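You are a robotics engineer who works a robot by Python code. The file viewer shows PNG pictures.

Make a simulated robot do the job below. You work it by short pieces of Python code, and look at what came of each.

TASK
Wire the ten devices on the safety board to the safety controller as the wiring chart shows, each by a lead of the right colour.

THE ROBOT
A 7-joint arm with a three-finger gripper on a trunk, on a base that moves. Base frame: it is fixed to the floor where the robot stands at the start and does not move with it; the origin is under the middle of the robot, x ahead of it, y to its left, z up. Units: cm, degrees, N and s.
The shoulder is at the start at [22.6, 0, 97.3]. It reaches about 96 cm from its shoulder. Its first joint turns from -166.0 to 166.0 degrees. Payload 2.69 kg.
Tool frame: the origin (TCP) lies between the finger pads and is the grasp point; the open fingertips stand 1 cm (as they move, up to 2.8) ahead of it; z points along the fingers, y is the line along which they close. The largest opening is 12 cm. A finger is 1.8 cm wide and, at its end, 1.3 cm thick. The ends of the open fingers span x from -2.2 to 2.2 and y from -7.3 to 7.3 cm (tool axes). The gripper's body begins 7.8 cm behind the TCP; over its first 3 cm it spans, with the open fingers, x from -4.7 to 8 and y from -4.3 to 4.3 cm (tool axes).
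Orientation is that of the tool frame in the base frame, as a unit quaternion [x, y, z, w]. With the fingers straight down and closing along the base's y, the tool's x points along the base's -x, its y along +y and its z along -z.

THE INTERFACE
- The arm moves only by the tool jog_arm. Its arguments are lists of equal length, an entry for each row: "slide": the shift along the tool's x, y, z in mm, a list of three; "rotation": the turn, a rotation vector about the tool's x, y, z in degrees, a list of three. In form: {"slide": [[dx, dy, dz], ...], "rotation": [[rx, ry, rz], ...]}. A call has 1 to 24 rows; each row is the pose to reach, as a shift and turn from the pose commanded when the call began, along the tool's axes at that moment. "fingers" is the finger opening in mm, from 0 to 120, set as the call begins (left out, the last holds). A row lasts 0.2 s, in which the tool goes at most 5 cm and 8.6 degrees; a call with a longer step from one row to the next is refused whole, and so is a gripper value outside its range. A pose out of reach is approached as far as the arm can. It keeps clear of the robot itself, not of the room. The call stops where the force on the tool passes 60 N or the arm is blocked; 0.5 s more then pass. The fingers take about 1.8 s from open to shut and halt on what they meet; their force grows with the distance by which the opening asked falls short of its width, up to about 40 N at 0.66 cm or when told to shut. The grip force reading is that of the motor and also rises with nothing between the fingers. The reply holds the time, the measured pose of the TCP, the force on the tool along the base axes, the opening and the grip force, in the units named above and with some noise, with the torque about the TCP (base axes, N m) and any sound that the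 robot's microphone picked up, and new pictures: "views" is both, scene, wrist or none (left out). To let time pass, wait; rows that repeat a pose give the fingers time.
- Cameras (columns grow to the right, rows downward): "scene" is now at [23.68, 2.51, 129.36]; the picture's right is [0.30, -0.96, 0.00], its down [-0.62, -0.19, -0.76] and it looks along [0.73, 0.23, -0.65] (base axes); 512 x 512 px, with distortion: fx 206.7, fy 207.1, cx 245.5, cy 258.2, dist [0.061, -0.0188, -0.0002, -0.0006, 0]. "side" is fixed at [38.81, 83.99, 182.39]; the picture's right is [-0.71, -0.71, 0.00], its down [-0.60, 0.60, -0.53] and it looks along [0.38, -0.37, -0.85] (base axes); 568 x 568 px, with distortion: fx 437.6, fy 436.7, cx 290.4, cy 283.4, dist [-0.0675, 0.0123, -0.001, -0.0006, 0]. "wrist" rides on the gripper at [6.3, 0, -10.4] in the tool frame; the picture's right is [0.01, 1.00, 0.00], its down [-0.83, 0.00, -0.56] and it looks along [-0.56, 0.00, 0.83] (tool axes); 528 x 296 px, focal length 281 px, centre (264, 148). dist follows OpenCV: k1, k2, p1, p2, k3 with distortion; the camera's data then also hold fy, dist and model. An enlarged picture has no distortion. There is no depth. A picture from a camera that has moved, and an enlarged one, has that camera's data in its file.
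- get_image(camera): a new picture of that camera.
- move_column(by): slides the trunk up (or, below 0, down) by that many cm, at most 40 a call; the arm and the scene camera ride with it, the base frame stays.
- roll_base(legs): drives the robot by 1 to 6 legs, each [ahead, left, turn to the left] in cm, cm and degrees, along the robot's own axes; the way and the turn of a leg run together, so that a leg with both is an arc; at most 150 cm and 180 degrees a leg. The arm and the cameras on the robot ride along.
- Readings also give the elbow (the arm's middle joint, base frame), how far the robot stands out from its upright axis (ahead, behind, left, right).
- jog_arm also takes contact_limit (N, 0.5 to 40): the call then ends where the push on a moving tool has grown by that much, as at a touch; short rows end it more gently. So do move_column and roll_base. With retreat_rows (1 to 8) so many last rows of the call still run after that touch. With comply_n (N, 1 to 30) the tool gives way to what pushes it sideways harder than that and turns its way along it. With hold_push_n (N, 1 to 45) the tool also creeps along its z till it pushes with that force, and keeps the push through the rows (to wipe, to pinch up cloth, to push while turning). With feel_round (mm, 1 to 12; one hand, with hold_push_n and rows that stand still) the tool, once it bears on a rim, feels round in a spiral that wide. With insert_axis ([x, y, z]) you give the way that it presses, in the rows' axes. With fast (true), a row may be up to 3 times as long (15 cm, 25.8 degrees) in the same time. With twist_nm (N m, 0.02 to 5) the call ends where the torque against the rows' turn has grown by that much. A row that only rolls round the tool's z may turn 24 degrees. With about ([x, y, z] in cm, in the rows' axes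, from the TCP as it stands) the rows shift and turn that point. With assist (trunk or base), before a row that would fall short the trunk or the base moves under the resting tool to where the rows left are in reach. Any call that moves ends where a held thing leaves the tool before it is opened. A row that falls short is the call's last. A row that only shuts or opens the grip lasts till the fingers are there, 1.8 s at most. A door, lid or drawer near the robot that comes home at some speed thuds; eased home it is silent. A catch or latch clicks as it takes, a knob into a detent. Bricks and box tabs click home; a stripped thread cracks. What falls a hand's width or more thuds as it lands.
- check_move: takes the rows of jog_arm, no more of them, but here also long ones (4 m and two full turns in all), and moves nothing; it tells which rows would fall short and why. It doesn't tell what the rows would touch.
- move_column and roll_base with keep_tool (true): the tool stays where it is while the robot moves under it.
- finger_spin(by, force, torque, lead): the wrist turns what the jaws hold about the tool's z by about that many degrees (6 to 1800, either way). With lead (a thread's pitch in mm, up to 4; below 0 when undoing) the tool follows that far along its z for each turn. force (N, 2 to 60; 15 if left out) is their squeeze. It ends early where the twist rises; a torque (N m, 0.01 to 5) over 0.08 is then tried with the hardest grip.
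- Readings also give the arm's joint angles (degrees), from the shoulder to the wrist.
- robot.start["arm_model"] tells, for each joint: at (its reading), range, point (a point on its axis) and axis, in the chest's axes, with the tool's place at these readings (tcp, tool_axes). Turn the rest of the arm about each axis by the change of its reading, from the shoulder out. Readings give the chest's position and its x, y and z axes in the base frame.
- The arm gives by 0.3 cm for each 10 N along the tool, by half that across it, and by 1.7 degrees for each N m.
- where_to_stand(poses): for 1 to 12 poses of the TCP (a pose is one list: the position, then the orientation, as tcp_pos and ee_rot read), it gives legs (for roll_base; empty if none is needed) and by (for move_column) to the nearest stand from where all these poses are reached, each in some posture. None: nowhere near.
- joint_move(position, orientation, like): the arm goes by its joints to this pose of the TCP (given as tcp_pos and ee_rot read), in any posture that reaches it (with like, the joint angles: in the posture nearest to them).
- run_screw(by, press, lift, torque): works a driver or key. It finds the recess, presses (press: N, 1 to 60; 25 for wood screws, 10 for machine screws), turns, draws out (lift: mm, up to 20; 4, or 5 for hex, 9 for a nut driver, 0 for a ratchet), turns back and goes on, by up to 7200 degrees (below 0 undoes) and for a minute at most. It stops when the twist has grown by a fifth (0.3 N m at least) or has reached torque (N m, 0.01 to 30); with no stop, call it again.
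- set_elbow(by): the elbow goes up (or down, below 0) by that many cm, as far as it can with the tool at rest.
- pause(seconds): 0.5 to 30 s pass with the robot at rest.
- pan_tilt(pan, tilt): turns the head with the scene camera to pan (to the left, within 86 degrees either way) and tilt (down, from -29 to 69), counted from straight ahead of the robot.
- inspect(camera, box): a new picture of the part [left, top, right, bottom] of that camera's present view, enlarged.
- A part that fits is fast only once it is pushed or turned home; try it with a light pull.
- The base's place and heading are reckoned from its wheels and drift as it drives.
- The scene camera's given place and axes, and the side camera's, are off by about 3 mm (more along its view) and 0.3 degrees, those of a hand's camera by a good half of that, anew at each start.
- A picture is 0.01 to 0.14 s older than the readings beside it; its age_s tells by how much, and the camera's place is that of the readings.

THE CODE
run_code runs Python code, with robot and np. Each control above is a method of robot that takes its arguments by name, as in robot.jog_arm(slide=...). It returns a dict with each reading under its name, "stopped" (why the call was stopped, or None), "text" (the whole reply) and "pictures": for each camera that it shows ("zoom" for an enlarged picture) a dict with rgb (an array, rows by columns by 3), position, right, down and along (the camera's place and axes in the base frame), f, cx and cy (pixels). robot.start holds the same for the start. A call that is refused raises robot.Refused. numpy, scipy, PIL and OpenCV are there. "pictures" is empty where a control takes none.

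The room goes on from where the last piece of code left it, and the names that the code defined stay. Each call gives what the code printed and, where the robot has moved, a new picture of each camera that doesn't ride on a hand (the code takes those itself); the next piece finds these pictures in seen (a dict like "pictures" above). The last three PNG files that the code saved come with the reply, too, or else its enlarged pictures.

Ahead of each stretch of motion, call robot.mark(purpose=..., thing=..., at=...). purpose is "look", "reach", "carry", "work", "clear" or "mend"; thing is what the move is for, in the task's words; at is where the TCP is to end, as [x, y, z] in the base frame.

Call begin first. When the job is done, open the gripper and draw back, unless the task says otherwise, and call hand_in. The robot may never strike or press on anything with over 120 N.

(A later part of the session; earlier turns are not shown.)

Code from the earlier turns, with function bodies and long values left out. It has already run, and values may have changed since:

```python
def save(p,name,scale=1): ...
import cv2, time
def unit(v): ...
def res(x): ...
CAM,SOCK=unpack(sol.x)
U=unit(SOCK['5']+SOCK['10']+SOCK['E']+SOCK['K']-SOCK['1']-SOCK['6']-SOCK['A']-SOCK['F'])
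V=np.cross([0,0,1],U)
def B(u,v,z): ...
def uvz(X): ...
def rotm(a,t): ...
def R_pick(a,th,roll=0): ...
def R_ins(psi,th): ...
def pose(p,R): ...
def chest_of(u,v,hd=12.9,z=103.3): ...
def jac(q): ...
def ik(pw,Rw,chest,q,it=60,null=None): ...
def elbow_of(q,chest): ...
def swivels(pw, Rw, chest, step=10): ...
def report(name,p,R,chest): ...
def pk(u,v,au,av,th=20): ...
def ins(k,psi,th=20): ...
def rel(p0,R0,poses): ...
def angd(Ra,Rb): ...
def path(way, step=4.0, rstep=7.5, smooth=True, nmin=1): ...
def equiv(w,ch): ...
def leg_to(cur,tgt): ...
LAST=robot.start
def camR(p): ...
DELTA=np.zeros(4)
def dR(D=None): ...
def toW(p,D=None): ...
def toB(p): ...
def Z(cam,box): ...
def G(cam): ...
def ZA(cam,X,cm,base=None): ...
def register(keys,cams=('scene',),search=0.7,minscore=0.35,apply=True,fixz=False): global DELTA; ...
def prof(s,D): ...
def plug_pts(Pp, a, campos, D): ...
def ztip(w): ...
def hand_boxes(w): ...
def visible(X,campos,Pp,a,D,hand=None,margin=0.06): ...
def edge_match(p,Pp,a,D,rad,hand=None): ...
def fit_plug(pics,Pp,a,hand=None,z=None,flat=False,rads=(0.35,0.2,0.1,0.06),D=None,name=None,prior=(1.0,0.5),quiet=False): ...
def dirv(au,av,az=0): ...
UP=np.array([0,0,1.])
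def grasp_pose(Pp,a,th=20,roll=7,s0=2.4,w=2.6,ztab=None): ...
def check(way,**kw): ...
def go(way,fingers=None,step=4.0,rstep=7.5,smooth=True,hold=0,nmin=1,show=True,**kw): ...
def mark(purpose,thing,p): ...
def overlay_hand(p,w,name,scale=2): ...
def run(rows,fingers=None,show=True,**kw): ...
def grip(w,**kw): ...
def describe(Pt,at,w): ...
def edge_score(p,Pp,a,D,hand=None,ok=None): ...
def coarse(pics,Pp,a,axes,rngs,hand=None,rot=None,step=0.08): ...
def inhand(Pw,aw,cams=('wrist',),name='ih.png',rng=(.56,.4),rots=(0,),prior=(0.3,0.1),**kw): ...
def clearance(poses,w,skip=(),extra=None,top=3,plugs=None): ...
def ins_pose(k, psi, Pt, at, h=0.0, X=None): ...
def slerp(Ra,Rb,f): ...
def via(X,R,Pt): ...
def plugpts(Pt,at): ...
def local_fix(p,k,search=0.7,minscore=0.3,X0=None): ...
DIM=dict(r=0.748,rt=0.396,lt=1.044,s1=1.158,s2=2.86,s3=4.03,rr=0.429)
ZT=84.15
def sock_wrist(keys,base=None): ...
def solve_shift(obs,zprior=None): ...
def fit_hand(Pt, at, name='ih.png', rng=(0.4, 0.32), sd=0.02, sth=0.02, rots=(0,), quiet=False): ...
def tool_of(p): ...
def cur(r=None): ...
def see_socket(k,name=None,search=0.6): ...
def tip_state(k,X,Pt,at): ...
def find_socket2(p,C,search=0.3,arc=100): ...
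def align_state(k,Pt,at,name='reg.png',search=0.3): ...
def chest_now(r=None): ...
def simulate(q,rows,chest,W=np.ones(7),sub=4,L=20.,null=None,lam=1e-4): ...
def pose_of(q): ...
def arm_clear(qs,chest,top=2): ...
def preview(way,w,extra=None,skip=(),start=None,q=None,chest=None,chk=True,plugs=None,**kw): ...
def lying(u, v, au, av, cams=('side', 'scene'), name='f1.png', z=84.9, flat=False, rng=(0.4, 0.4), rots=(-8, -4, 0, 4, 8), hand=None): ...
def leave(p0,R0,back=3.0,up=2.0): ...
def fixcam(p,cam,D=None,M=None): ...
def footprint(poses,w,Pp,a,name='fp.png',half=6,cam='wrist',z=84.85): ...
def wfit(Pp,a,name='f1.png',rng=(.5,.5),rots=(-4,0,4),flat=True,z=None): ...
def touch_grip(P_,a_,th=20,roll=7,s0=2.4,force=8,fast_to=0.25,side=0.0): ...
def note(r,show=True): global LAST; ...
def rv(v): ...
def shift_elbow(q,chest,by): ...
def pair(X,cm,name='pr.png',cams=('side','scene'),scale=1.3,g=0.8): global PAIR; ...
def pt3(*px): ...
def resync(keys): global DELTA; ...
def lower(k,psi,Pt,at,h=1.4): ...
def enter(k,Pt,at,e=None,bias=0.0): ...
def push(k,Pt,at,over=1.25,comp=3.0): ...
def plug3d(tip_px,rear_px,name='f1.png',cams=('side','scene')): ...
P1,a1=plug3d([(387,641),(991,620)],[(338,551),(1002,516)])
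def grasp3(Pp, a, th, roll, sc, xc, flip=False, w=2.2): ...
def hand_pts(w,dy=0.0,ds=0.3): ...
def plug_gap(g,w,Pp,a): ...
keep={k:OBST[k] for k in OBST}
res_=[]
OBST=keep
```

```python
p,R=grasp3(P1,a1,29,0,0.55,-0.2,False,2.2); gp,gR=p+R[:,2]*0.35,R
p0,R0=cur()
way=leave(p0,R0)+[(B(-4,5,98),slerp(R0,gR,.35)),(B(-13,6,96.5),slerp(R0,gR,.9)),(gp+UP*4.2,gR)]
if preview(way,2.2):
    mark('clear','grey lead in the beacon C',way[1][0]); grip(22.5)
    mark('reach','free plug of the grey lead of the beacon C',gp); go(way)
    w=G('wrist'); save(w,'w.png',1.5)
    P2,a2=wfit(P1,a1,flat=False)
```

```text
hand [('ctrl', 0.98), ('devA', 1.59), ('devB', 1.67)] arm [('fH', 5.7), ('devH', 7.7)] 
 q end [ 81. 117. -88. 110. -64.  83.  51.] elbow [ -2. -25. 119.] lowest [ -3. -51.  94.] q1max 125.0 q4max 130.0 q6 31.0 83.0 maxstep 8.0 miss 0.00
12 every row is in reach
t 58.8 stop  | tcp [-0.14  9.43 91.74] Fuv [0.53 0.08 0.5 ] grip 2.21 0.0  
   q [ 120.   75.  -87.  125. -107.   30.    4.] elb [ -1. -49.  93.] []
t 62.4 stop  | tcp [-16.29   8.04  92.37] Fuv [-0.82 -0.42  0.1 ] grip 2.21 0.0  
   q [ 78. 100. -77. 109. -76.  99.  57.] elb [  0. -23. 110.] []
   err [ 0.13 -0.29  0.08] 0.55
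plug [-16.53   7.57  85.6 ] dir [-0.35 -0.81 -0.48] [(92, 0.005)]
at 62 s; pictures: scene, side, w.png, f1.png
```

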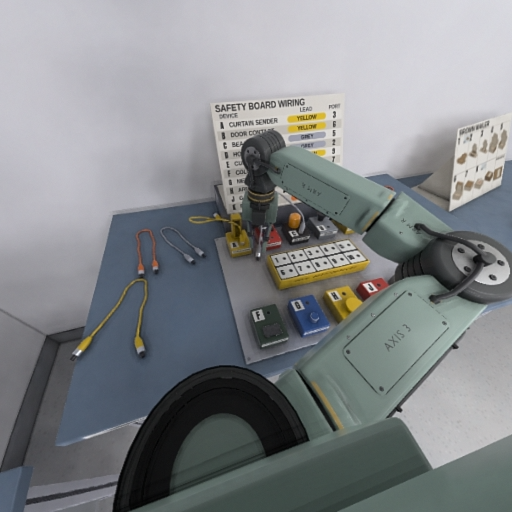

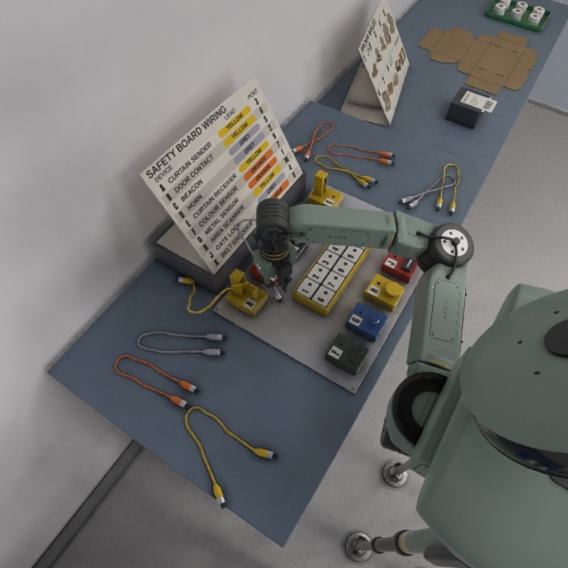

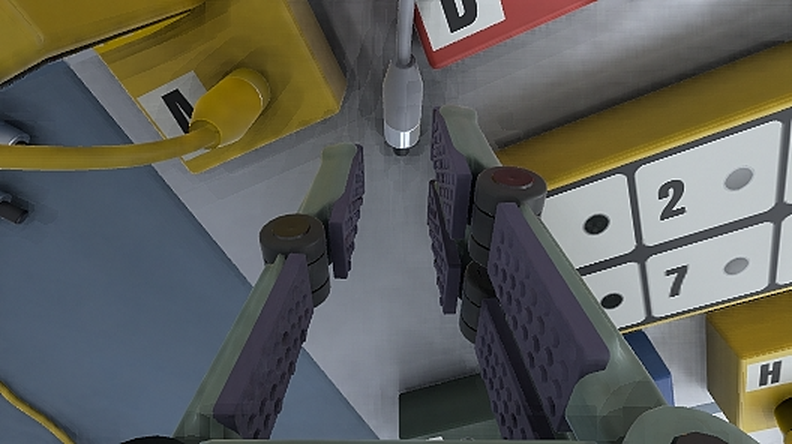

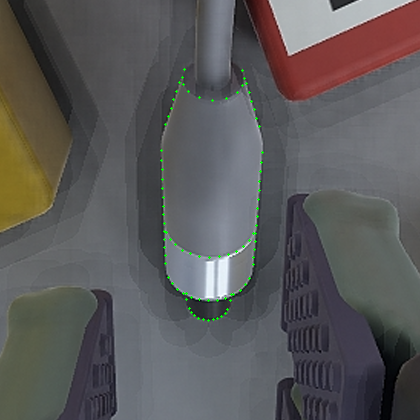

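```python
p,R=grasp3(P2,a2,29,0,0.55,-0.2,False,2.2); gp,gR=p+R[:,2]*0.35,R
r=go([(gp+UP*3.2,gR),(gp,gR)],step=0.5,contact_limit=3)
if not r['stopped']:
    grip(11.5)
    d=-U*2.5-V*3.5
    mark('carry','free plug of the grey lead, out of the gap between A and B',gp+d)
    p0,R0=cur(); go([(p0+d*0.5+UP*0.25,R0),(p0+d+UP*0.05,R0)],step=1.0)
    grip(23)
    w=G('wrist'); save(w,'w.png',1.5)
    P3,a3=wfit(P2+d,a2,flat=False,rng=(.9,.5))
```

```text
t 64.7 stop  | tcp [-16.29   7.74  88.31] Fuv [-0.57 -0.69 -0.6 ] grip 2.21 0.1  
   q [ 79.  98. -81. 112. -79.  96.  57.] elb [  1. -24. 108.] []
   err [-0.17 -0.05 -0.07] 0.25
t 65.9 stop  | tcp [-16.26   7.76  88.27] Fuv [-1.49  0.66 -1.  ] grip 1.51 15.9  
   q [ 79.  97. -81. 112. -79.  96.  56.] elb [  1. -24. 107.] []
t 67.4 stop  | tcp [-18.68   4.5   88.32] Fuv [-0.35 -0.64 -0.4 ] grip 1.51 14.8  
   q [ 82.  98. -79. 120. -77.  95.  62.] elb [  1. -26. 108.] []
   err [ 0.09 -0.01 -0.04] 0.18
t 68.0 stop  | tcp [-18.7    4.47  88.32] Fuv [0.07 0.29 0.1 ] grip 2.33 0.0  
   q [ 82.  98. -80. 120. -78.  95.  62.] elb [  1. -25. 108.] []
plug [-18.71   4.42  85.49] dir [-0.46 -0.82 -0.35] [(75, 0.009)]
at 69 s; pictures: scene, side, w.png, f1.png
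```

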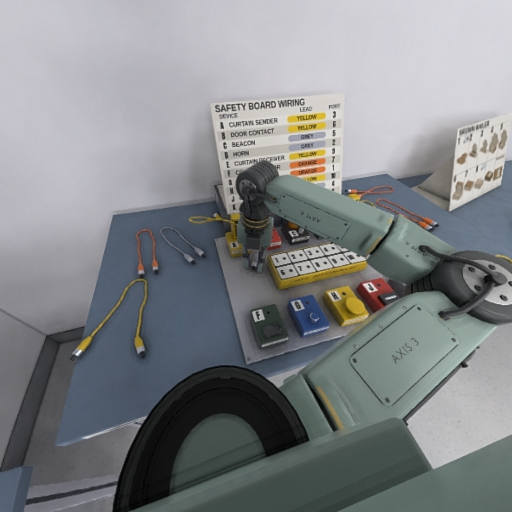

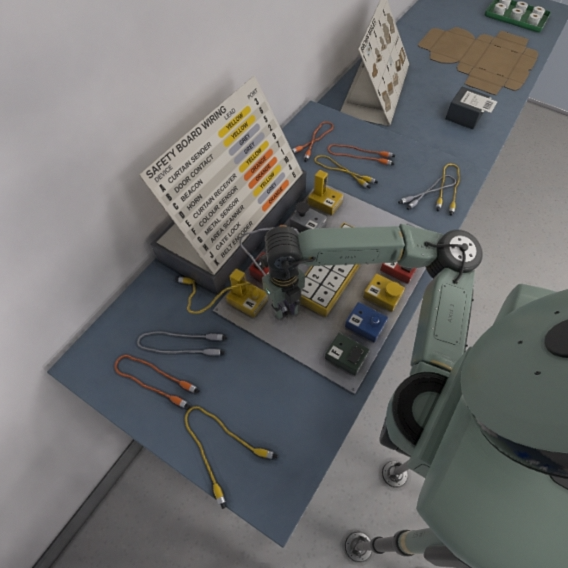

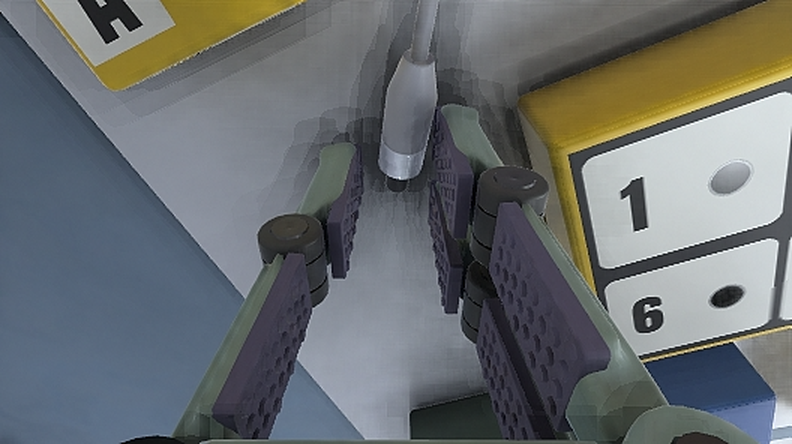

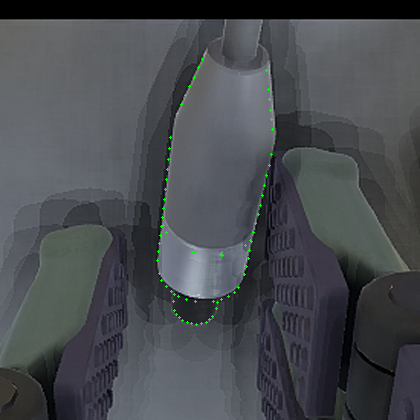

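```python
def rest_h(inc):
    # height of the shoulder centre over the surface for a plug resting tip down at this incline
    t=np.radians(inc); return max(0.748*np.cos(t),DIM['lt']*np.sin(t)+0.38*np.cos(t))
def rfit(Pp,a,zs,incs=(0,8,16,24,32),name='f1.png',rng=(1.0,.6),rots=(-12,-8,-4,0,4,8,12),cams=('wrist',)):
    hp,hR=cur(); hand=(hp,hR,LAST['grip_width']+0.1); pics=[ZA(c,Pp-a*1.4,4.5) for c in cams]; ah=unit(a*[1,1,0]); out=[]
    for inc in incs:
        a_=ah*np.cos(np.radians(inc))-UP*np.sin(np.radians(inc)); P_=np.array([*Pp[:2],zs+rest_h(inc)])
        P_,a_=coarse(pics,P_,a_,[ah,np.cross(UP,ah)],rng,hand,(UP,rots),step=0.12)
        P_,a_,_=fit_plug(pics,P_,a_,hand=hand,rads=(.15,.08,.05),quiet=True)
        sc=sum(edge_score(p,P_,a_,DIM,ok=visible(plug_pts(P_,a_,p['position'],DIM)[0],p['position'],P_,a_,DIM,hand)) for p in pics); out.append((sc,P_,a_))
    print([round(o[0]) for o in out]); sc,P_,a_=max(out,key=lambda t:t[0])
    return fit_plug(pics,P_,a_,hand=hand,name=name,rads=(.08,.05,.04))[:2]
t=time.time(); P3,a3=rfit(P3,a3,84.72,rots=(-6,-3,0,3,6)); print(time.time()-t)
```

```text
[2297, 3625, 3625, 3624, 2972]
plug [-18.69   4.45  85.48] dir [-0.47 -0.83 -0.3 ] [(91, 0.005)]
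30.194453716278076
at 69 s; pictures: f1.png
```

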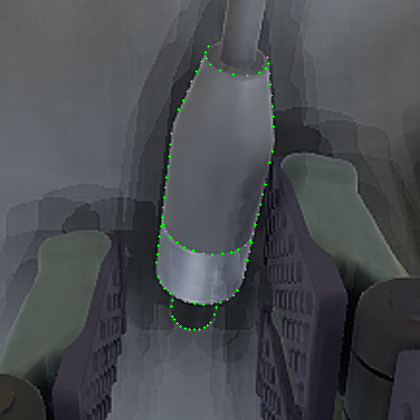

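```python
def grasp4(Pp,a,th,s0,t0,roll=0,w=2.3,flip=False):
    t_=unit(-UP-a*(-UP@a)) if abs(a[2])<0.995 else V; t_=rotm(a,np.radians(roll))@t_; T=np.radians(th)
    z=t_*np.cos(T)+a*np.sin(T); e=a*np.cos(T)-t_*np.sin(T); x=e if flip else -e; R=np.c_[x,np.cross(z,x),z]
    return Pp-a*s0+t_*t0-z*ztip(w),R
gp,gR=grasp4(P3,a3,32,2.15,0.42); print(clearance([(gp,gR)],2.3,top=4))
mark('reach','free plug of the grey lead of the beacon C',gp)
r=go([(gp,gR)],step=0.5,rstep=3,contact_limit=3)
hp,hR=cur(); P4,a4=wfit(P3,a3,flat=False,rng=(.4,.4)); Pt,at=hR.T@(P4-hp),hR.T@a4; describe(Pt,at,2.3)
```

```text
[('board', 0.41), ('ctrl', 0.83), ('plugA', 0.89), ('table', 0.98)]
t 70.5 stop  | tcp [-17.36   6.73  88.43] Fuv [0.02 0.1  0.  ] grip 2.33 0.0  
   q [ 75. 100. -85. 103. -67. 100.  60.] elb [  0. -21. 109.] []
   err [-0.25  0.02  0.12] 0.38
plug [-18.61   4.41  85.45] dir [-0.47 -0.82 -0.32] [(86, 0.008)]
in hand: shoulder [-1.8   0.06  3.39] theta 32.7 yaw -0.3 s0 1.89 t0 0.40
at 71 s; pictures: scene, side, f1.png
```

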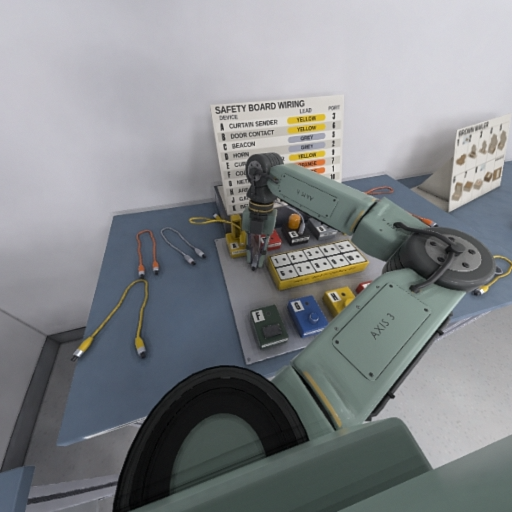

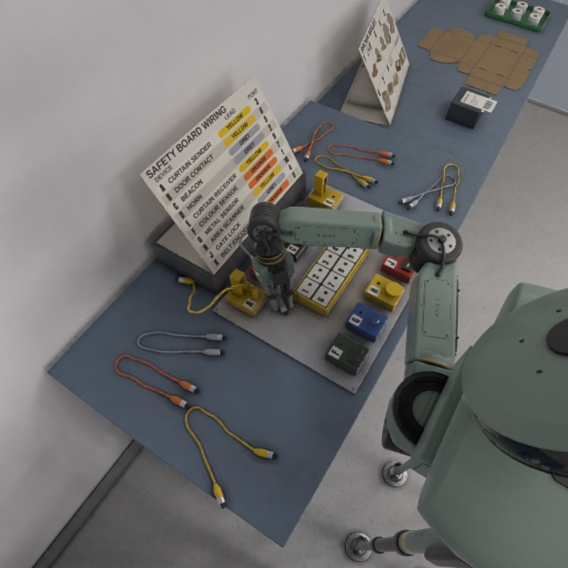

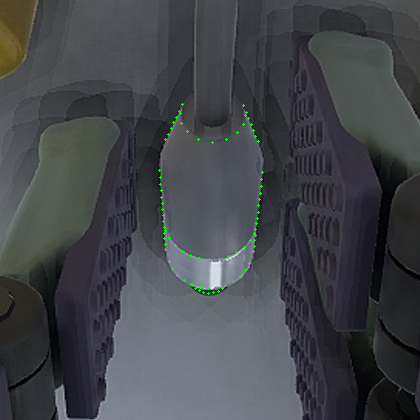

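```python
r=run([(hp-a4*0.16,hR),(hp-a4*0.32,hR)]); Pt=Pt+at*0.32
grip(7)
Pt,at=fit_hand(Pt,at,sd=0.06)
ip,iR=ins_pose('5',0,Pt,at); p0,R0=cur()
way=[(p0+UP*3,R0),via(B(-15,2,94),slerp(R0,iR,0.35),Pt),via(B(-3,-1,96),slerp(R0,iR,0.8),Pt),via(B(8,1.5,94.5),iR,Pt),(ip+UP*3.5,iR)]
preview(way+[(ip,iR)],1.5)
```

```text
t 71.1 stop  | tcp [-16.93   7.07  88.43] Fuv [-0.14 -0.17  0.5 ] grip 2.33 0.1  
   q [ 74. 100. -86. 102. -67. 100.  59.] elb [ -0. -21. 109.] []
t 72.1 stop  | tcp [-16.98   6.96  88.48] Fuv [-0.34 -0.13 -0.5 ] grip 1.5 29.1  
   q [ 74. 100. -85. 102. -67. 100.  59.] elb [ -0. -21. 109.] []
in hand: shoulder [-2.11  0.04  3.63] theta 32.4 yaw -0.8 s0 2.31 t0 0.29
   n 85 med 0.015
 hand [('ctrl', 0.43), ('devA', 2.18), ('plugA', 2.3)] arm [('chart', 7.2), ('fJ', 9.5)] 
 q end [120.  61. -64. 112. -92.  68. -20.] elbow [ -4. -47.  87.] lowest [ -4. -47.  87.] q1max 120.0 q4max 130.0 q6 68.0 102.0 maxstep 10.0 miss 0.00
14 every row is in reach
at 72 s; pictures: scene, side, ih.png
```

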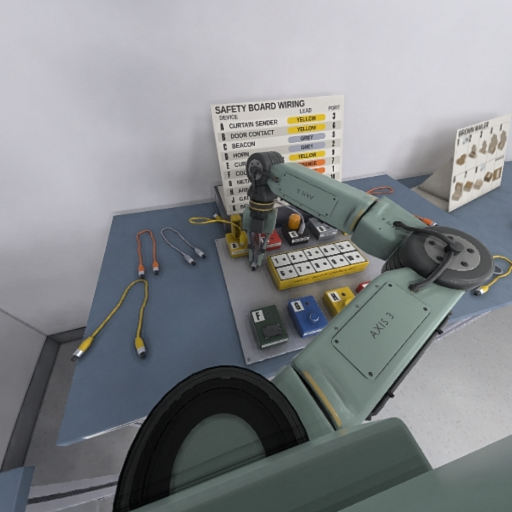

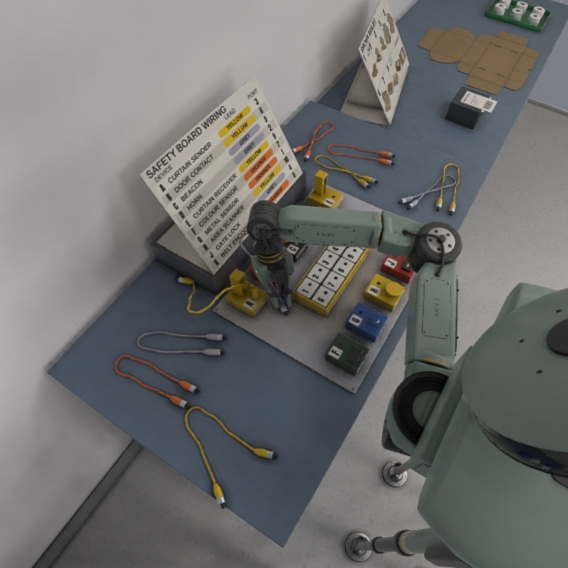

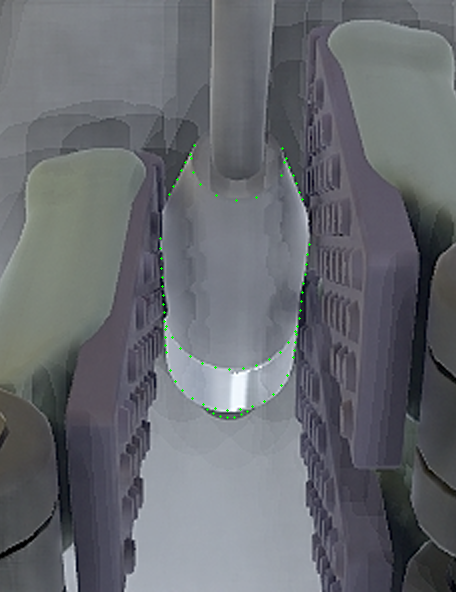

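```python
mark('carry','grey lead of the beacon C to port 5',ip)
go(way,step=3.0,rstep=6.5)
Pt,at=fit_hand(Pt,at,sd=0.04)
resync(['5','4','D','3'])
pair(B(3,8,96),17)
```

```text
t 75.9 stop  | tcp [10.63  0.19 95.96] Fuv [0.31 0.03 0.  ] grip 1.5 28.8  
   q [117.  65. -59. 111. -90.  71. -17.] elb [ -2. -46.  89.] []
   err [-0.11  0.16 -0.21] 0.44
in hand: shoulder [-2.12  0.04  3.6 ] theta 31.5 yaw -0.6 s0 2.31 t0 0.28
   n 84 med 0.014
   5 [ 0.26 -0.22] 0.72
   4 [ 0.19 -0.23] 0.31
   D [-0.68 -0.37] 0.1
   3 [ 0.26 -0.26] 0.78
   shift [ 0.24 -0.24  0.01]
at 76 s; pictures: scene, side, ih.png, pr.png
```

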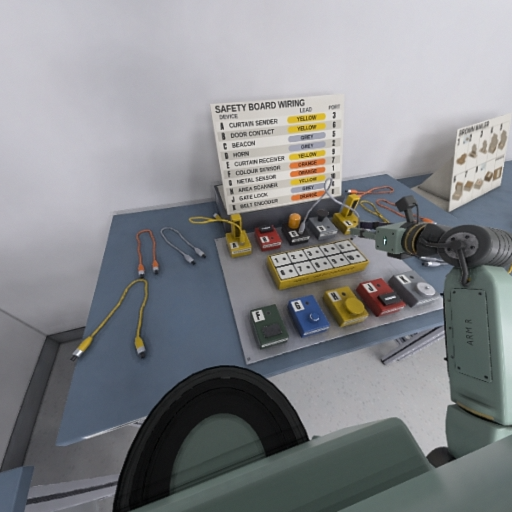

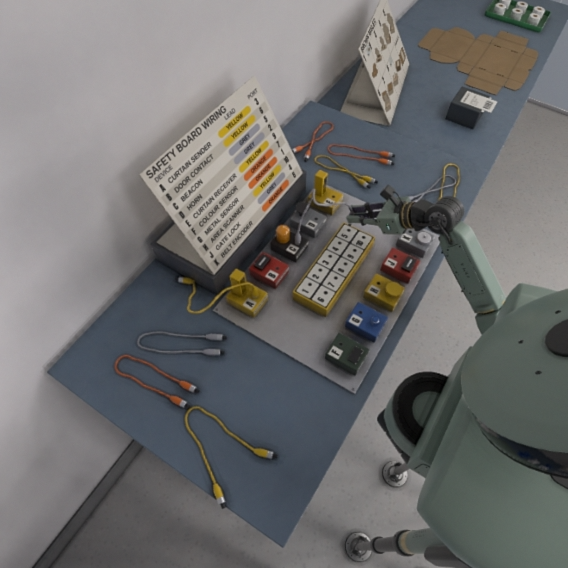

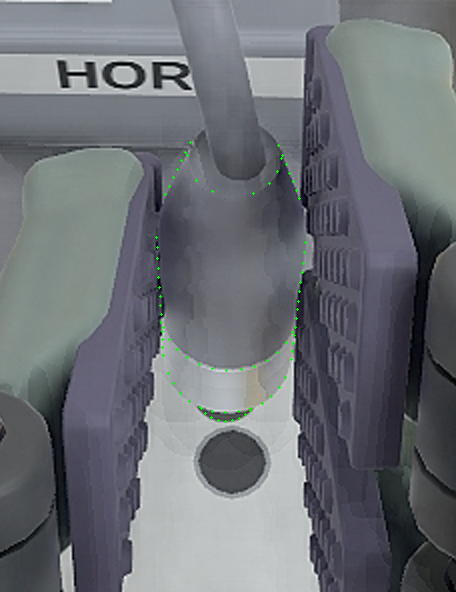

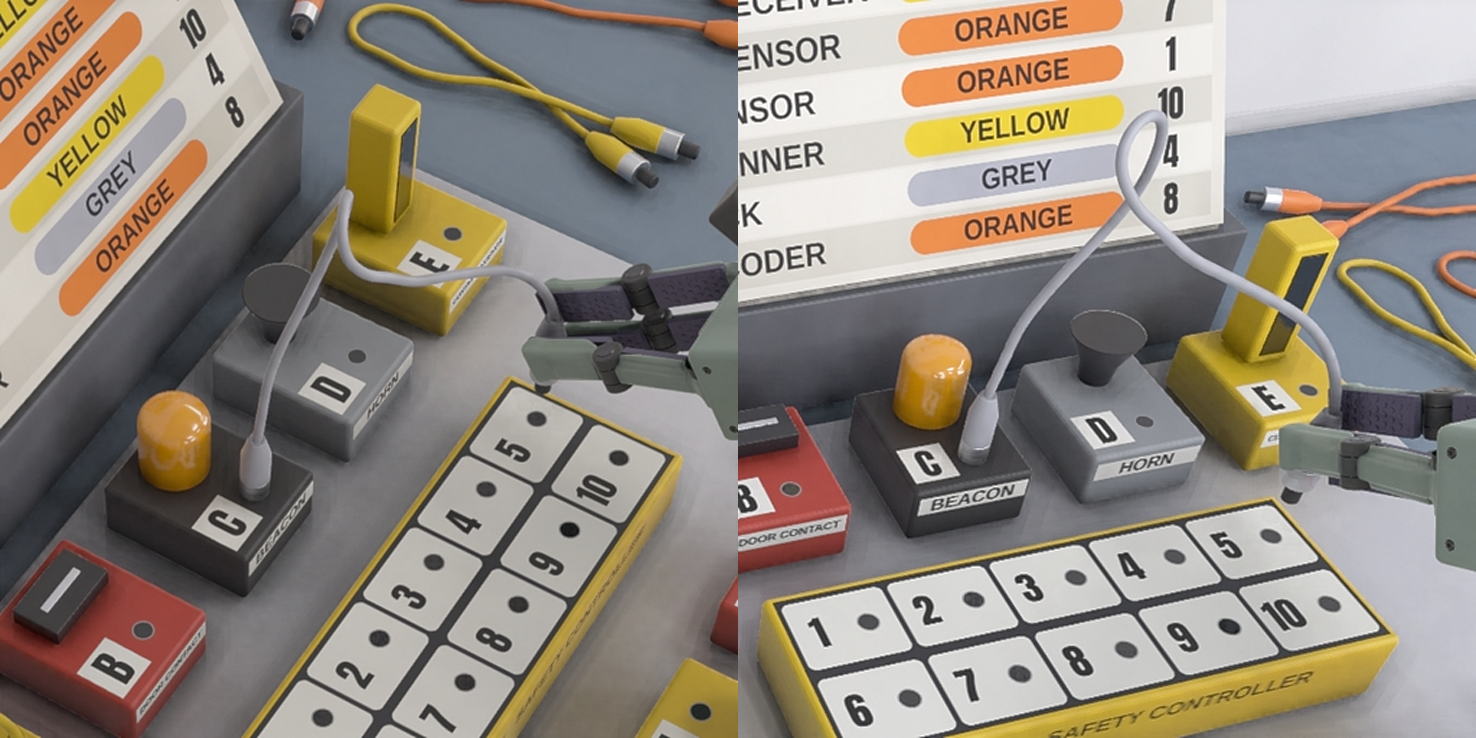

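```python
def fit3(k,Pt,at,cams=('side','scene'),name='f3.png'):
    hp,hR=cur(); w_=LAST['grip_width']; hand=(hp+hR[:,1]*0.1,hR,w_+0.4); Pw,aw=hp+hR@Pt,hR@at
    pics=[ZA('wrist',Pw-aw*1.4,3.2)]
    for c in cams:
        q,X,im=local_fix(ZA(c,SOCK[k]+UP*3,4.5),k)
        if X is not None: pics.append(q)
    Pw,aw,_=fit_plug(pics,Pw,aw,hand=hand,name=name,rads=(.12,.08,.05,.04),prior=(.3,.1))
    Pt,at=hR.T@(Pw-hp),hR.T@aw; describe(Pt,at,w_); return Pt,at
Pt6,at6=fit3('5',Pt,at)
```

```text
side socket 5 off [ 0. -0.] score 0.78
   scene socket 5 off [-0.    0.01] score 0.66
plug [10.28  2.25 92.35] dir [-0.   -0.01 -1.  ] [(84, 0.015), (35, 0.016), (51, 0.005)]
in hand: shoulder [-2.11  0.04  3.59] theta 32.0 yaw -0.7 s0 2.30 t0 0.31
at 76 s; pictures: f3.png
```

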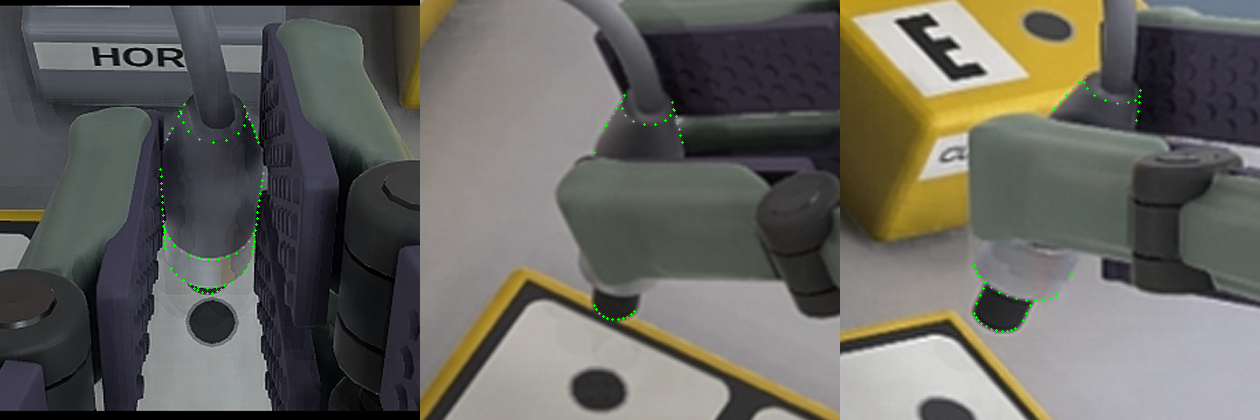

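```python
def insert(k,psi,Pt,at,thing,lim=7):
    ip,iR=ins_pose(k,psi,Pt,at); p0,R0=cur(); h0=(p0-ip)[2]
    mark('work',thing,ip)
    rows=path([(p0,R0),(ip+UP*max(1.6,h0-0.8),iR),(ip+UP*1.3,iR)],step=0.5,rstep=2)+[(ip+UP*h,iR) for h in np.arange(1.17,-0.25,-0.13)]
    r=run(rows,contact_limit=lim); hp,hR=cur(); d=(hp+hR@Pt-SOCK[k])@np.c_[U,V,UP]; print('   shoulder - socket',d)
    if d[2]<0.78: return push(k,Pt,at)
    return False
Pt,at=Pt6,at6
print(insert('5',0,Pt,at,'grey lead of the beacon C into port 5'))
pair(B(3,8,96),17)
```

```text
t 79.3 stop stopped in row 14: the force on the tool changed by as much as was ask | tcp [10.47  0.63 93.07] Fuv [-0.3 -2.6 -0.4] grip 1.5 29.0  
   q [119.  61. -62. 111. -92.  69. -20.] elb [ -4. -47.  86.] []
   shoulder - socket [0.   0.27 0.44]
t 81.9 stop  | tcp [10.52  0.72 92.51] Fuv [ 1.42 -0.95 -3.5 ] grip 1.5 28.7 HEARD snap 
   q [119.  60. -62. 112. -92.  69. -20.] elb [ -4. -47.  86.] []
   shoulder - socket [-0.03  0.34 -0.19] lean [0.04 0.27]
True
at 82 s; pictures: scene, side, pr.png
```

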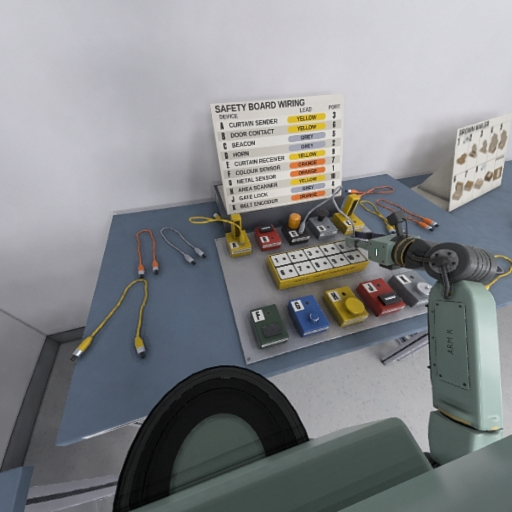

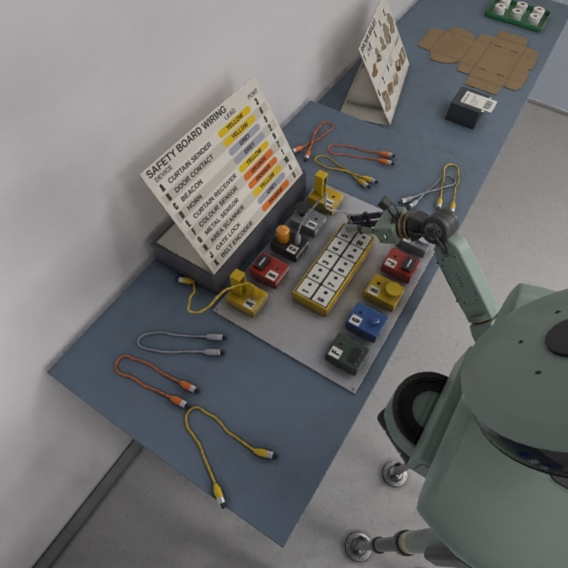

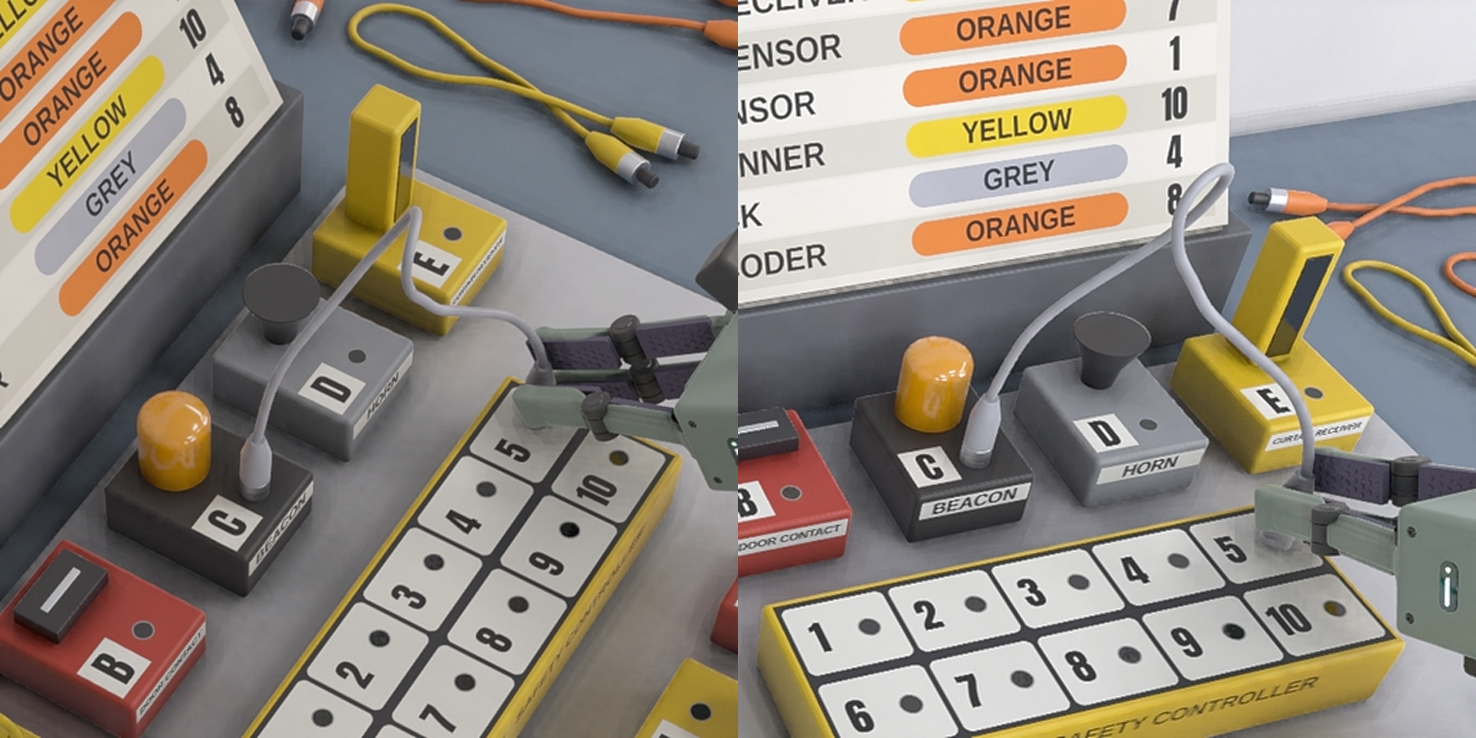

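```python
for px in [[(413,208),(1228,168)],[(415,298),(1195,287)],[(290,350),(1060,298)],[(350,280),(1150,245)]]: pt3(*px)
STD=(np.array([-2.33,0.08,3.33]),unit([-np.cos(np.radians(19.5)),0,np.sin(np.radians(19.5))]))
def rep(name,g,ch): report(name,g[0],g[1],ch)
for stand in[(-35,-68,-2.1),(-35,-72,-2.1)]:
    ch=chest_of(*stand,z=102.3); print(stand,uvz(ch[0]+ch[1]@[10,0,0]))
    for nm,a in dict(G1=(-32.8,13.7,.48,-.88),O1=(-46.9,11,.1,-1),Y2=(-62.5,-8,-.5,-.85),Y2r=(-49.5,-12,.3,-1),sec=(-21,-2,-.4,-.9),Y1b=(-30,25,-.3,1)).items():
        rep(nm,grasp_pose(B(a[0],a[1],84.9),dirv(a[2],a[3])),ch)
    for k,psi in [('2',0),('D',-35),('1',0),('G',25),('B',-35),('6',-40),('3',0)]: rep(k+' %d'%psi,ins_pose(k,psi,*STD),ch)
for k,psi,pl in [('D',-25,'AC52'),('D',-35,'AC52'),('D',-45,'AC52'),('B',-30,'AC52D1G'),('B',-40,'AC52D1G'),('6',-35,'AC52D1GB'),('6',-45,'AC52D1GB'),('G',10,'AC52D1'),('G',25,'AC52D1'),('3',0,'AC52D1GB6')]:
    print(k,psi,clearance([ins_pose(k,psi,*STD)],2.3,plugs=list(pl),top=4))
```

```text
[  4.35   7.31 106.16] [0.0, 0.0]
[  4.17   6.62 101.11] [0.1, 0.1]
[ 0.93 11.04 98.18] [0.22, 0.22]
[  3.49   9.51 101.41] [0.24, 0.24]
(-35, -68, -2.1) [-29.12 -46.06 102.3 ]
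G1 | + [40, 50, 60, 70, 80] [  -6  106 -116   42  -67  105    0] | - [] [] 
O1 | + [40, 50, 60, 70, 80] [ -22  102 -118   24  -58  111   24] | - [40] [80] [ -22  102 -118   24  122 -111 -156]
Y2 | + [50, 60, 70, 80, 90, 100, 110] [ -4 102 -93  84 -57  91 104] | - [50] [110] [ -4 102 -93  84 123 -91 -76]
Y2r | + [60, 70, 80, 90] [  4 103 -91  99 -63 102  66] | - [60] [90] [   4  103  -91   99  117 -102 -114]
sec | + [50, 60, 70, 80, 90] [  38  109 -100   87  -58   99   56] | - [50] [90] [  38  109 -100   87  122  -99 -124]
Y1b | + [60, 70, 80, 90, 100, 110, 120] [  27   95  -86   74  -85   74 -163] | - [40] [120] [ 27 101 -94  74 103 -68  16]
2 0 | + [80, 90] [  98   89  -94  136 -143   29   54] | - [60] [90] [  97   98  -97  136   24  -24 -108]
D -35 | + [50, 60, 70, 80, 90] [  72  104 -104  113 -161   55  100] | - [50] [90] [  72  104 -104  113   19  -55  -80]
1 0 | + [80, 90] [  94   89  -94  142 -152   37   65] | - [60] [90] [  93   98  -97  142   18  -33 -100]
G 25 | + [60, 70, 80, 90] [122  97 -99 140 -25  23 -73] | - [60] [90] [122  97 -99 140 155 -23 107]
B -35 | + [50, 60, 70, 80] [  53  106 -103  127 -156   85  109] | - [50] [90] [  53  106 -103  127   24  -85  -71]
6 -40 | + []  | - [] [] 
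3 0 | + [50, 60, 80, 90] [  99   97  -98  128 -143   16   58] | - [50] [90] [  98  106 -102  128    8  -12  -88]
(-35, -72, -2.1) [-29.12 -50.06 102.3 ]
G1 | + []  | - [] [] 
O1 | + []  | - [] [] 
Y2 | + [40, 50, 60, 70, 80, 90, 100, 110] [ -7 101 -94  74 -57  94  98] | - [40] [110] [ -7 101 -94  74 123 -94 -82]
Y2r | + [50, 60, 70, 80, 90] [  2 109 -99  91 -58  98  56] | - [50] [90] [   2  109  -99   91  122  -98 -124]
sec | + [50, 60, 70, 80, 90] [  32  107 -102   76  -59  101   52] | - [50] [90] [  32  107 -102   76  121 -101 -128]
Y1b | + [30, 80, 90, 100, 110, 120] [  20   90  -78   61  -92   79 -170] | - [30] [130] [ 20 100 -96  61 105 -69   9]
2 0 | + [50, 80, 90] [  90   98  -98  130 -156   25   73] | - [50] [90] [  88  106 -102  130    9  -23  -86]
D -35 | + [50, 60, 70, 80, 90, 100] [  68   96  -99  106 -160   57   89] | - [50] [100] [ 68  96 -99 106  20 -57 -91]
1 0 | + [80, 90] [  87   89  -94  136 -153   38   66] | - [60] [90] [  86   98  -97  136   19  -34 -100]
G 25 | + [60, 70, 80, 90] [114  97 -98 137 -29  19 -67] | - [60] [90] [114  97 -98 137 151 -19 113]
B -35 | + [50, 60, 70, 80, 90] [  48  105 -104  119 -155   82  108] | - [50] [90] [  48  105 -104  119   25  -82  -72]
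6 -40 | + [60, 70, 80, 90] [  62   98  -97  143 -158  102  106] | - [60] [90] [  62   98  -97  143   22 -102  -74]
3 0 | + [50, 60, 80, 90] [  92   97  -98  124 -145   18   61] | - [50] [90] [  91  106 -103  124   11  -14  -89]
D -25 [('devD', 0.31), ('plug5', 0.33), ('fD', 0.98), ('ctrl', 1.2)]
D -35 [('devD', 0.31), ('fD', 0.53), ('ctrl', 1.2), ('plug2', 1.41)]
D -45 [('fD', 0.13), ('devD', 0.31), ('plug2', 0.62), ('ctrl', 1.2)]
B -30 [('devB', 0.31), ('plug1', 0.37), ('ctrl', 1.26), ('fB', 1.67)]
B -40 [('devB', 0.31), ('fB', 1.31), ('ctrl', 1.71), ('plug1', 1.79)]
6 -35 [('ctrl', 0.31), ('plugG', 1.09), ('devF', 2.44), ('plug1', 2.48)]
6 -45 [('ctrl', 0.31), ('plug1', 2.04), ('plugG', 2.41), ('devF', 2.44)]
G 10 [('devG', 0.31), ('fG', 0.73), ('devH', 2.71), ('fH', 2.82)]
G 25 [('devG', 0.31), ('fG', 0.58), ('fH', 1.05), ('devH', 2.09)]
3 0 [('ctrl', 0.31), ('plug2', 1.86), ('fH', 1.89), ('devH', 2.45)]
at 82 s; pictures: none, as the robot has not moved
```

```python
def release(thing,w=23,back=3.0,up=2.0,more=None):
    p0,R0=cur(); way=leave(p0,R0,back,up)+(more or [])
    mark('clear',thing,way[-1][0]); note(robot.jog_arm(slide=[[0,0,0]],rotation=[[0,0,0]],fingers=float(w)),False)
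    return way
def base_world():
    b=LAST['robot x, y, heading']; p=toW([b[0],b[1],0]); return [p[0],p[1],b[2]+DELTA[3]]
def step_to(u,v,hd,**kw):
    t=B(u,v,0); lg=leg_to(base_world(),[t[0],t[1],hd]); print('leg',np.round(lg,1)); r=note(robot.roll_base(legs=[lg],**kw)); b=base_world(); print('   base',uvz([b[0],b[1],0])[:2],round(b[2],1)); return r
way=release('grey lead in port 5',w=26); p0,R0=cur()
go(way+[(p0-V*6+UP*7,R0)])
G1a=lying(-32.83,13.66,.48,-.88,name=None); gp,gR=grasp_pose(*G1a,ztab=ZT)
mark('reach','grey lead for the horn D',gp)
step_to(-35,-67,-2.1)
register(['B','D','E','1','2','3','4','6','7','8','F','G'],search=1.0)
```

```text
t 83.6 stop  | tcp [10.66 -5.39 99.56] Fuv [-0.36 -0.22 -0.5 ] grip 2.62 0.1  
   q [118.  60. -48. 112. -88.  82. -20.] elb [ -4. -47.  87.] []
   err [-0.11  0.46 -0.04] 0.19
plug [-32.79  13.66  84.89] dir [ 0.48 -0.88 -0.  ] [(84, 0.009), (95, 0.01)]
leg [-11.2  -0.4 -14.9]
t 85.2 stop  | tcp [ 21.2  -29.73  99.46] Fuv [-0.15  0.24  0.  ] grip 2.62 0.0  
   q [118.  60. -48. 112. -88.  82. -20.] elb [ -4. -66.  87.] []
   base [-34.99 -67.43] -2.2
scene B [0.13 0.02 0.  ] 0.55
scene D [0.11 0.04 0.  ] 0.47
scene E [0.1  0.04 0.  ] 0.46
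scene 1 [0.15 0.01 0.  ] 0.73
scene 2 [0.12 0.01 0.  ] 0.73
scene 3 [0.15 0.01 0.  ] 0.76
scene 4 [0.16 0.02 0.  ] 0.74
scene 6 [0.16 0.02 0.  ] 0.75
scene 7 [0.14 0.01 0.  ] 0.75
scene 8 [0.13 0.   0.  ] 0.77
scene F [ 0.14 -0.01  0.  ] 0.57
scene G [ 0.14 -0.01  0.  ] 0.59
DELTA [ 0.45  1.21  0.13 -0.36] rms 0.21 12
at 85 s; pictures: scene, side, reg.png
```

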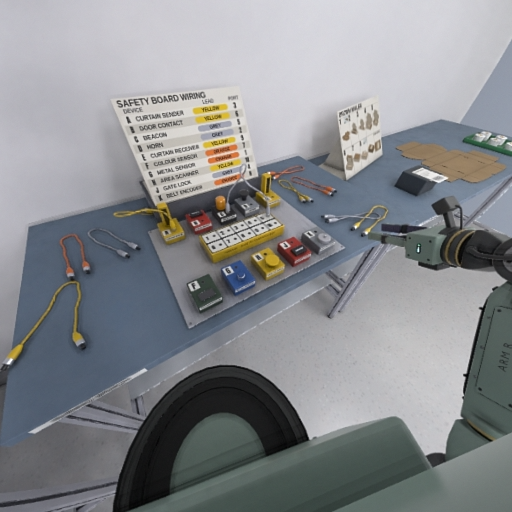

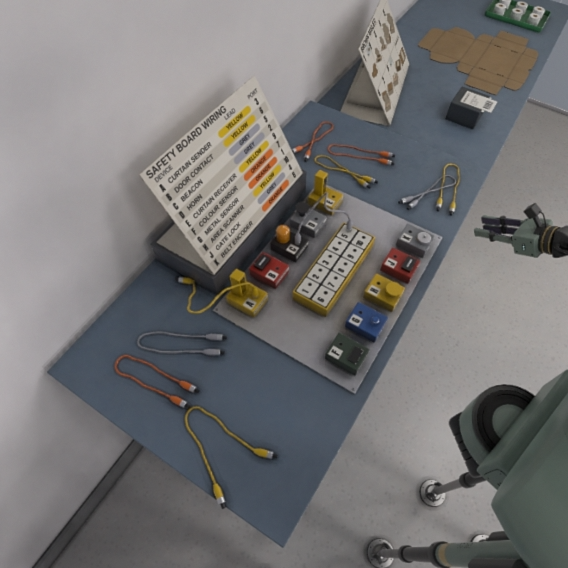

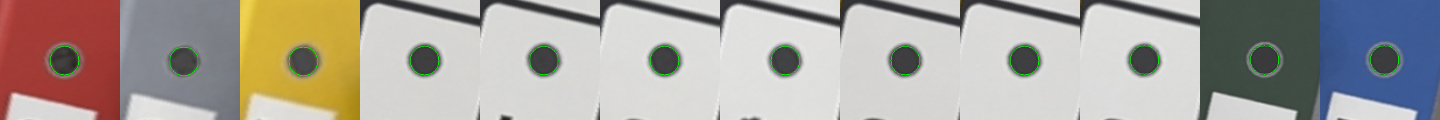

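```python
pair(B(-28,22,90),14)
p0,R0=cur(); gp,gR=grasp_pose(*G1a,ztab=ZT)
way=[(B(-5,-16,104),slerp(R0,gR,.4)),(B(-28,5,100),slerp(R0,gR,.9)),(gp+UP*3.5,gR)]
preview(way+[(gp,gR)],2.6)
```

```text
hand [('table', -0.01), ('board', 2.94), ('devA', 6.43)] arm [('fF', 12.3), ('devF', 12.3)] 
 q end [  -3.  101. -102.   45.  -79.  110.    3.] elbow [-25. -10. 109.] lowest [ -3. -67.  88.] q1max 118.0 q4max 133.0 q6 84.0 112.0 maxstep 11.0 miss 0.01
21 every row is in reach
at 85 s; pictures: scene, side, pr.png
```

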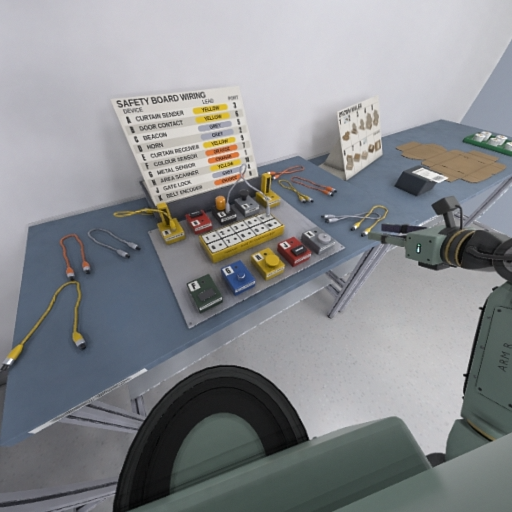

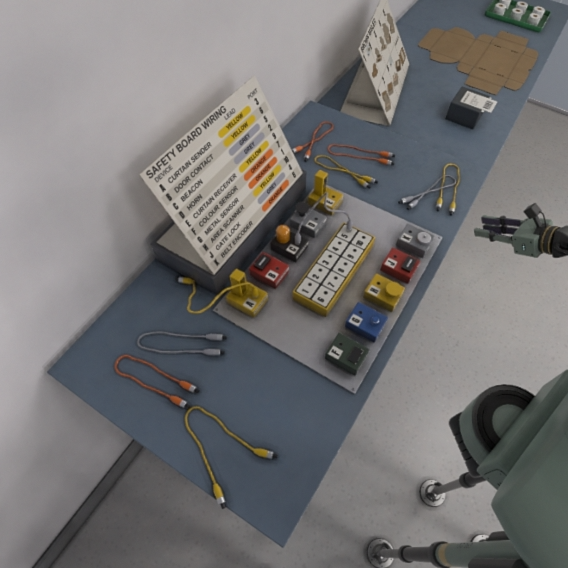

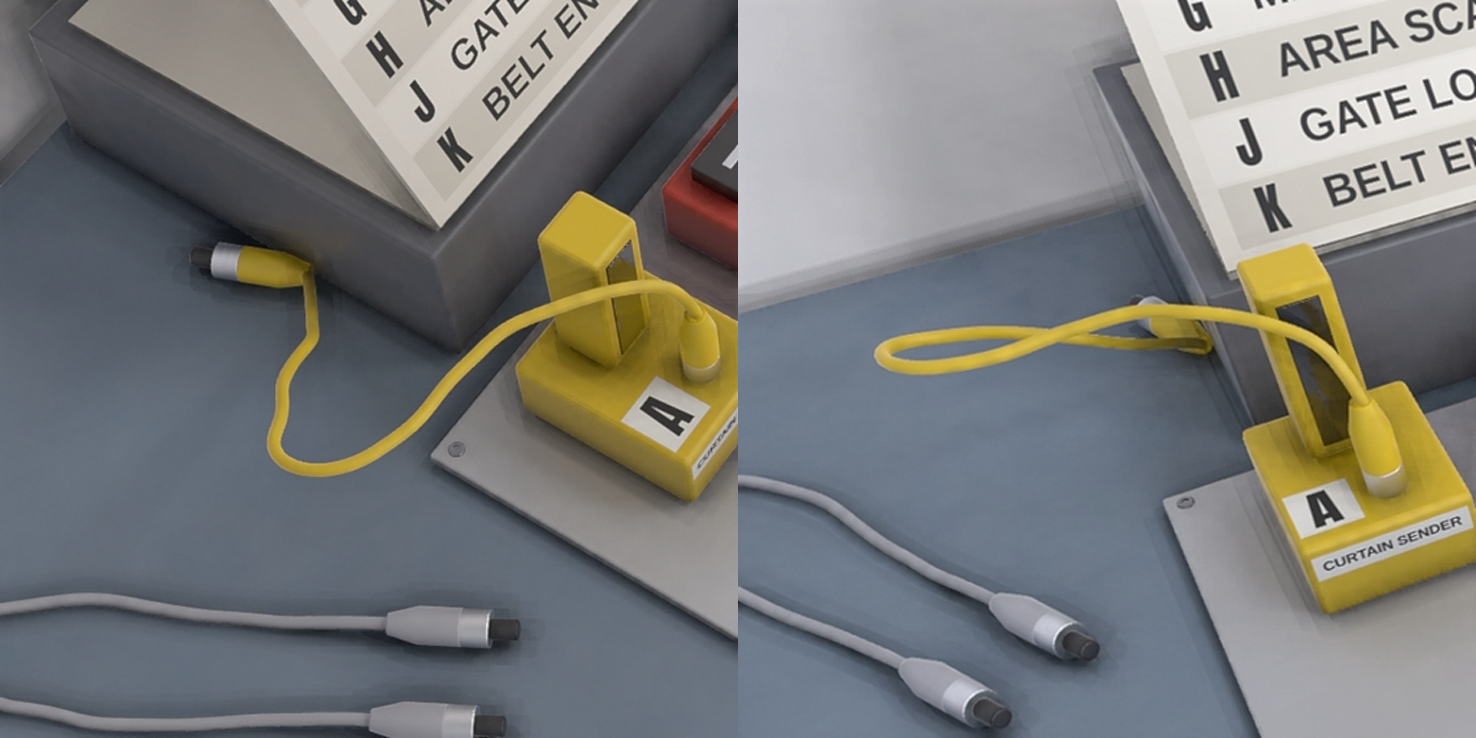

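```python
Y1c=np.array([pt3(*px) for px in [[(650,286),(1300,335)],[(510,325),(1160,312)],[(420,420),(1030,345)],[(330,470),(920,368)],[(278,455),(880,355)],[(283,390),(960,333)],[(313,335),(1080,340)],[(308,272),(1205,347)]]])
def cable_gap(poses,w,pts,top=1):
    from scipy.spatial import cKDTree
    t=np.linspace(0,len(pts)-1,len(pts)*6); C=np.array([np.interp(t,np.arange(len(pts)),pts[:,i]) for i in range(3)]).T; H=hand_pts(w,ds=.5); tr=cKDTree(H); out=[]
    for p,R in poses:
        L_=(C-p)@R; d,i=tr.query(L_); j=d.argmin(); out.append((round(d[j]-.25,1),L_[j].round(1)))
    return min(out,key=lambda t:t[0])
print(cable_gap(path([(p0,R0)]+way+[(gp,gR)]),2.6,Y1c))
G1b=lying(-36.3,11.7,.48,-.88,name=None); g2=grasp_pose(*G1b,ztab=ZT); print(cable_gap([(g2[0]+UP*h,g2[1]) for h in range(8)],2.6,Y1c))
```

```text
[-21.47  13.2   94.84] [0.01, 0.01]
[-25.54  16.57  95.07] [0.16, 0.16]
[-30.12  17.21  94.7 ] [0.4, 0.4]
[-33.56  18.8   94.22] [0.17, 0.17]
[-34.41  20.56  94.29] [0.15, 0.15]
[-31.84  22.77  93.  ] [0.23, 0.23]
[-28.22  25.    89.94] [0.21, 0.21]
[-23.85  30.02  84.71] [0.07, 0.07]
(np.float64(-0.1), array([-0.3,  3. , -6.9]))
plug [-36.29  11.72  84.91] dir [ 0.48 -0.87 -0.01] [(85, 0.008), (96, 0.009)]
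(np.float64(2.5), array([ 1.7,  6.6, -4. ]))
at 85 s; pictures: 569_zoom.png, 571_zoom.png
```

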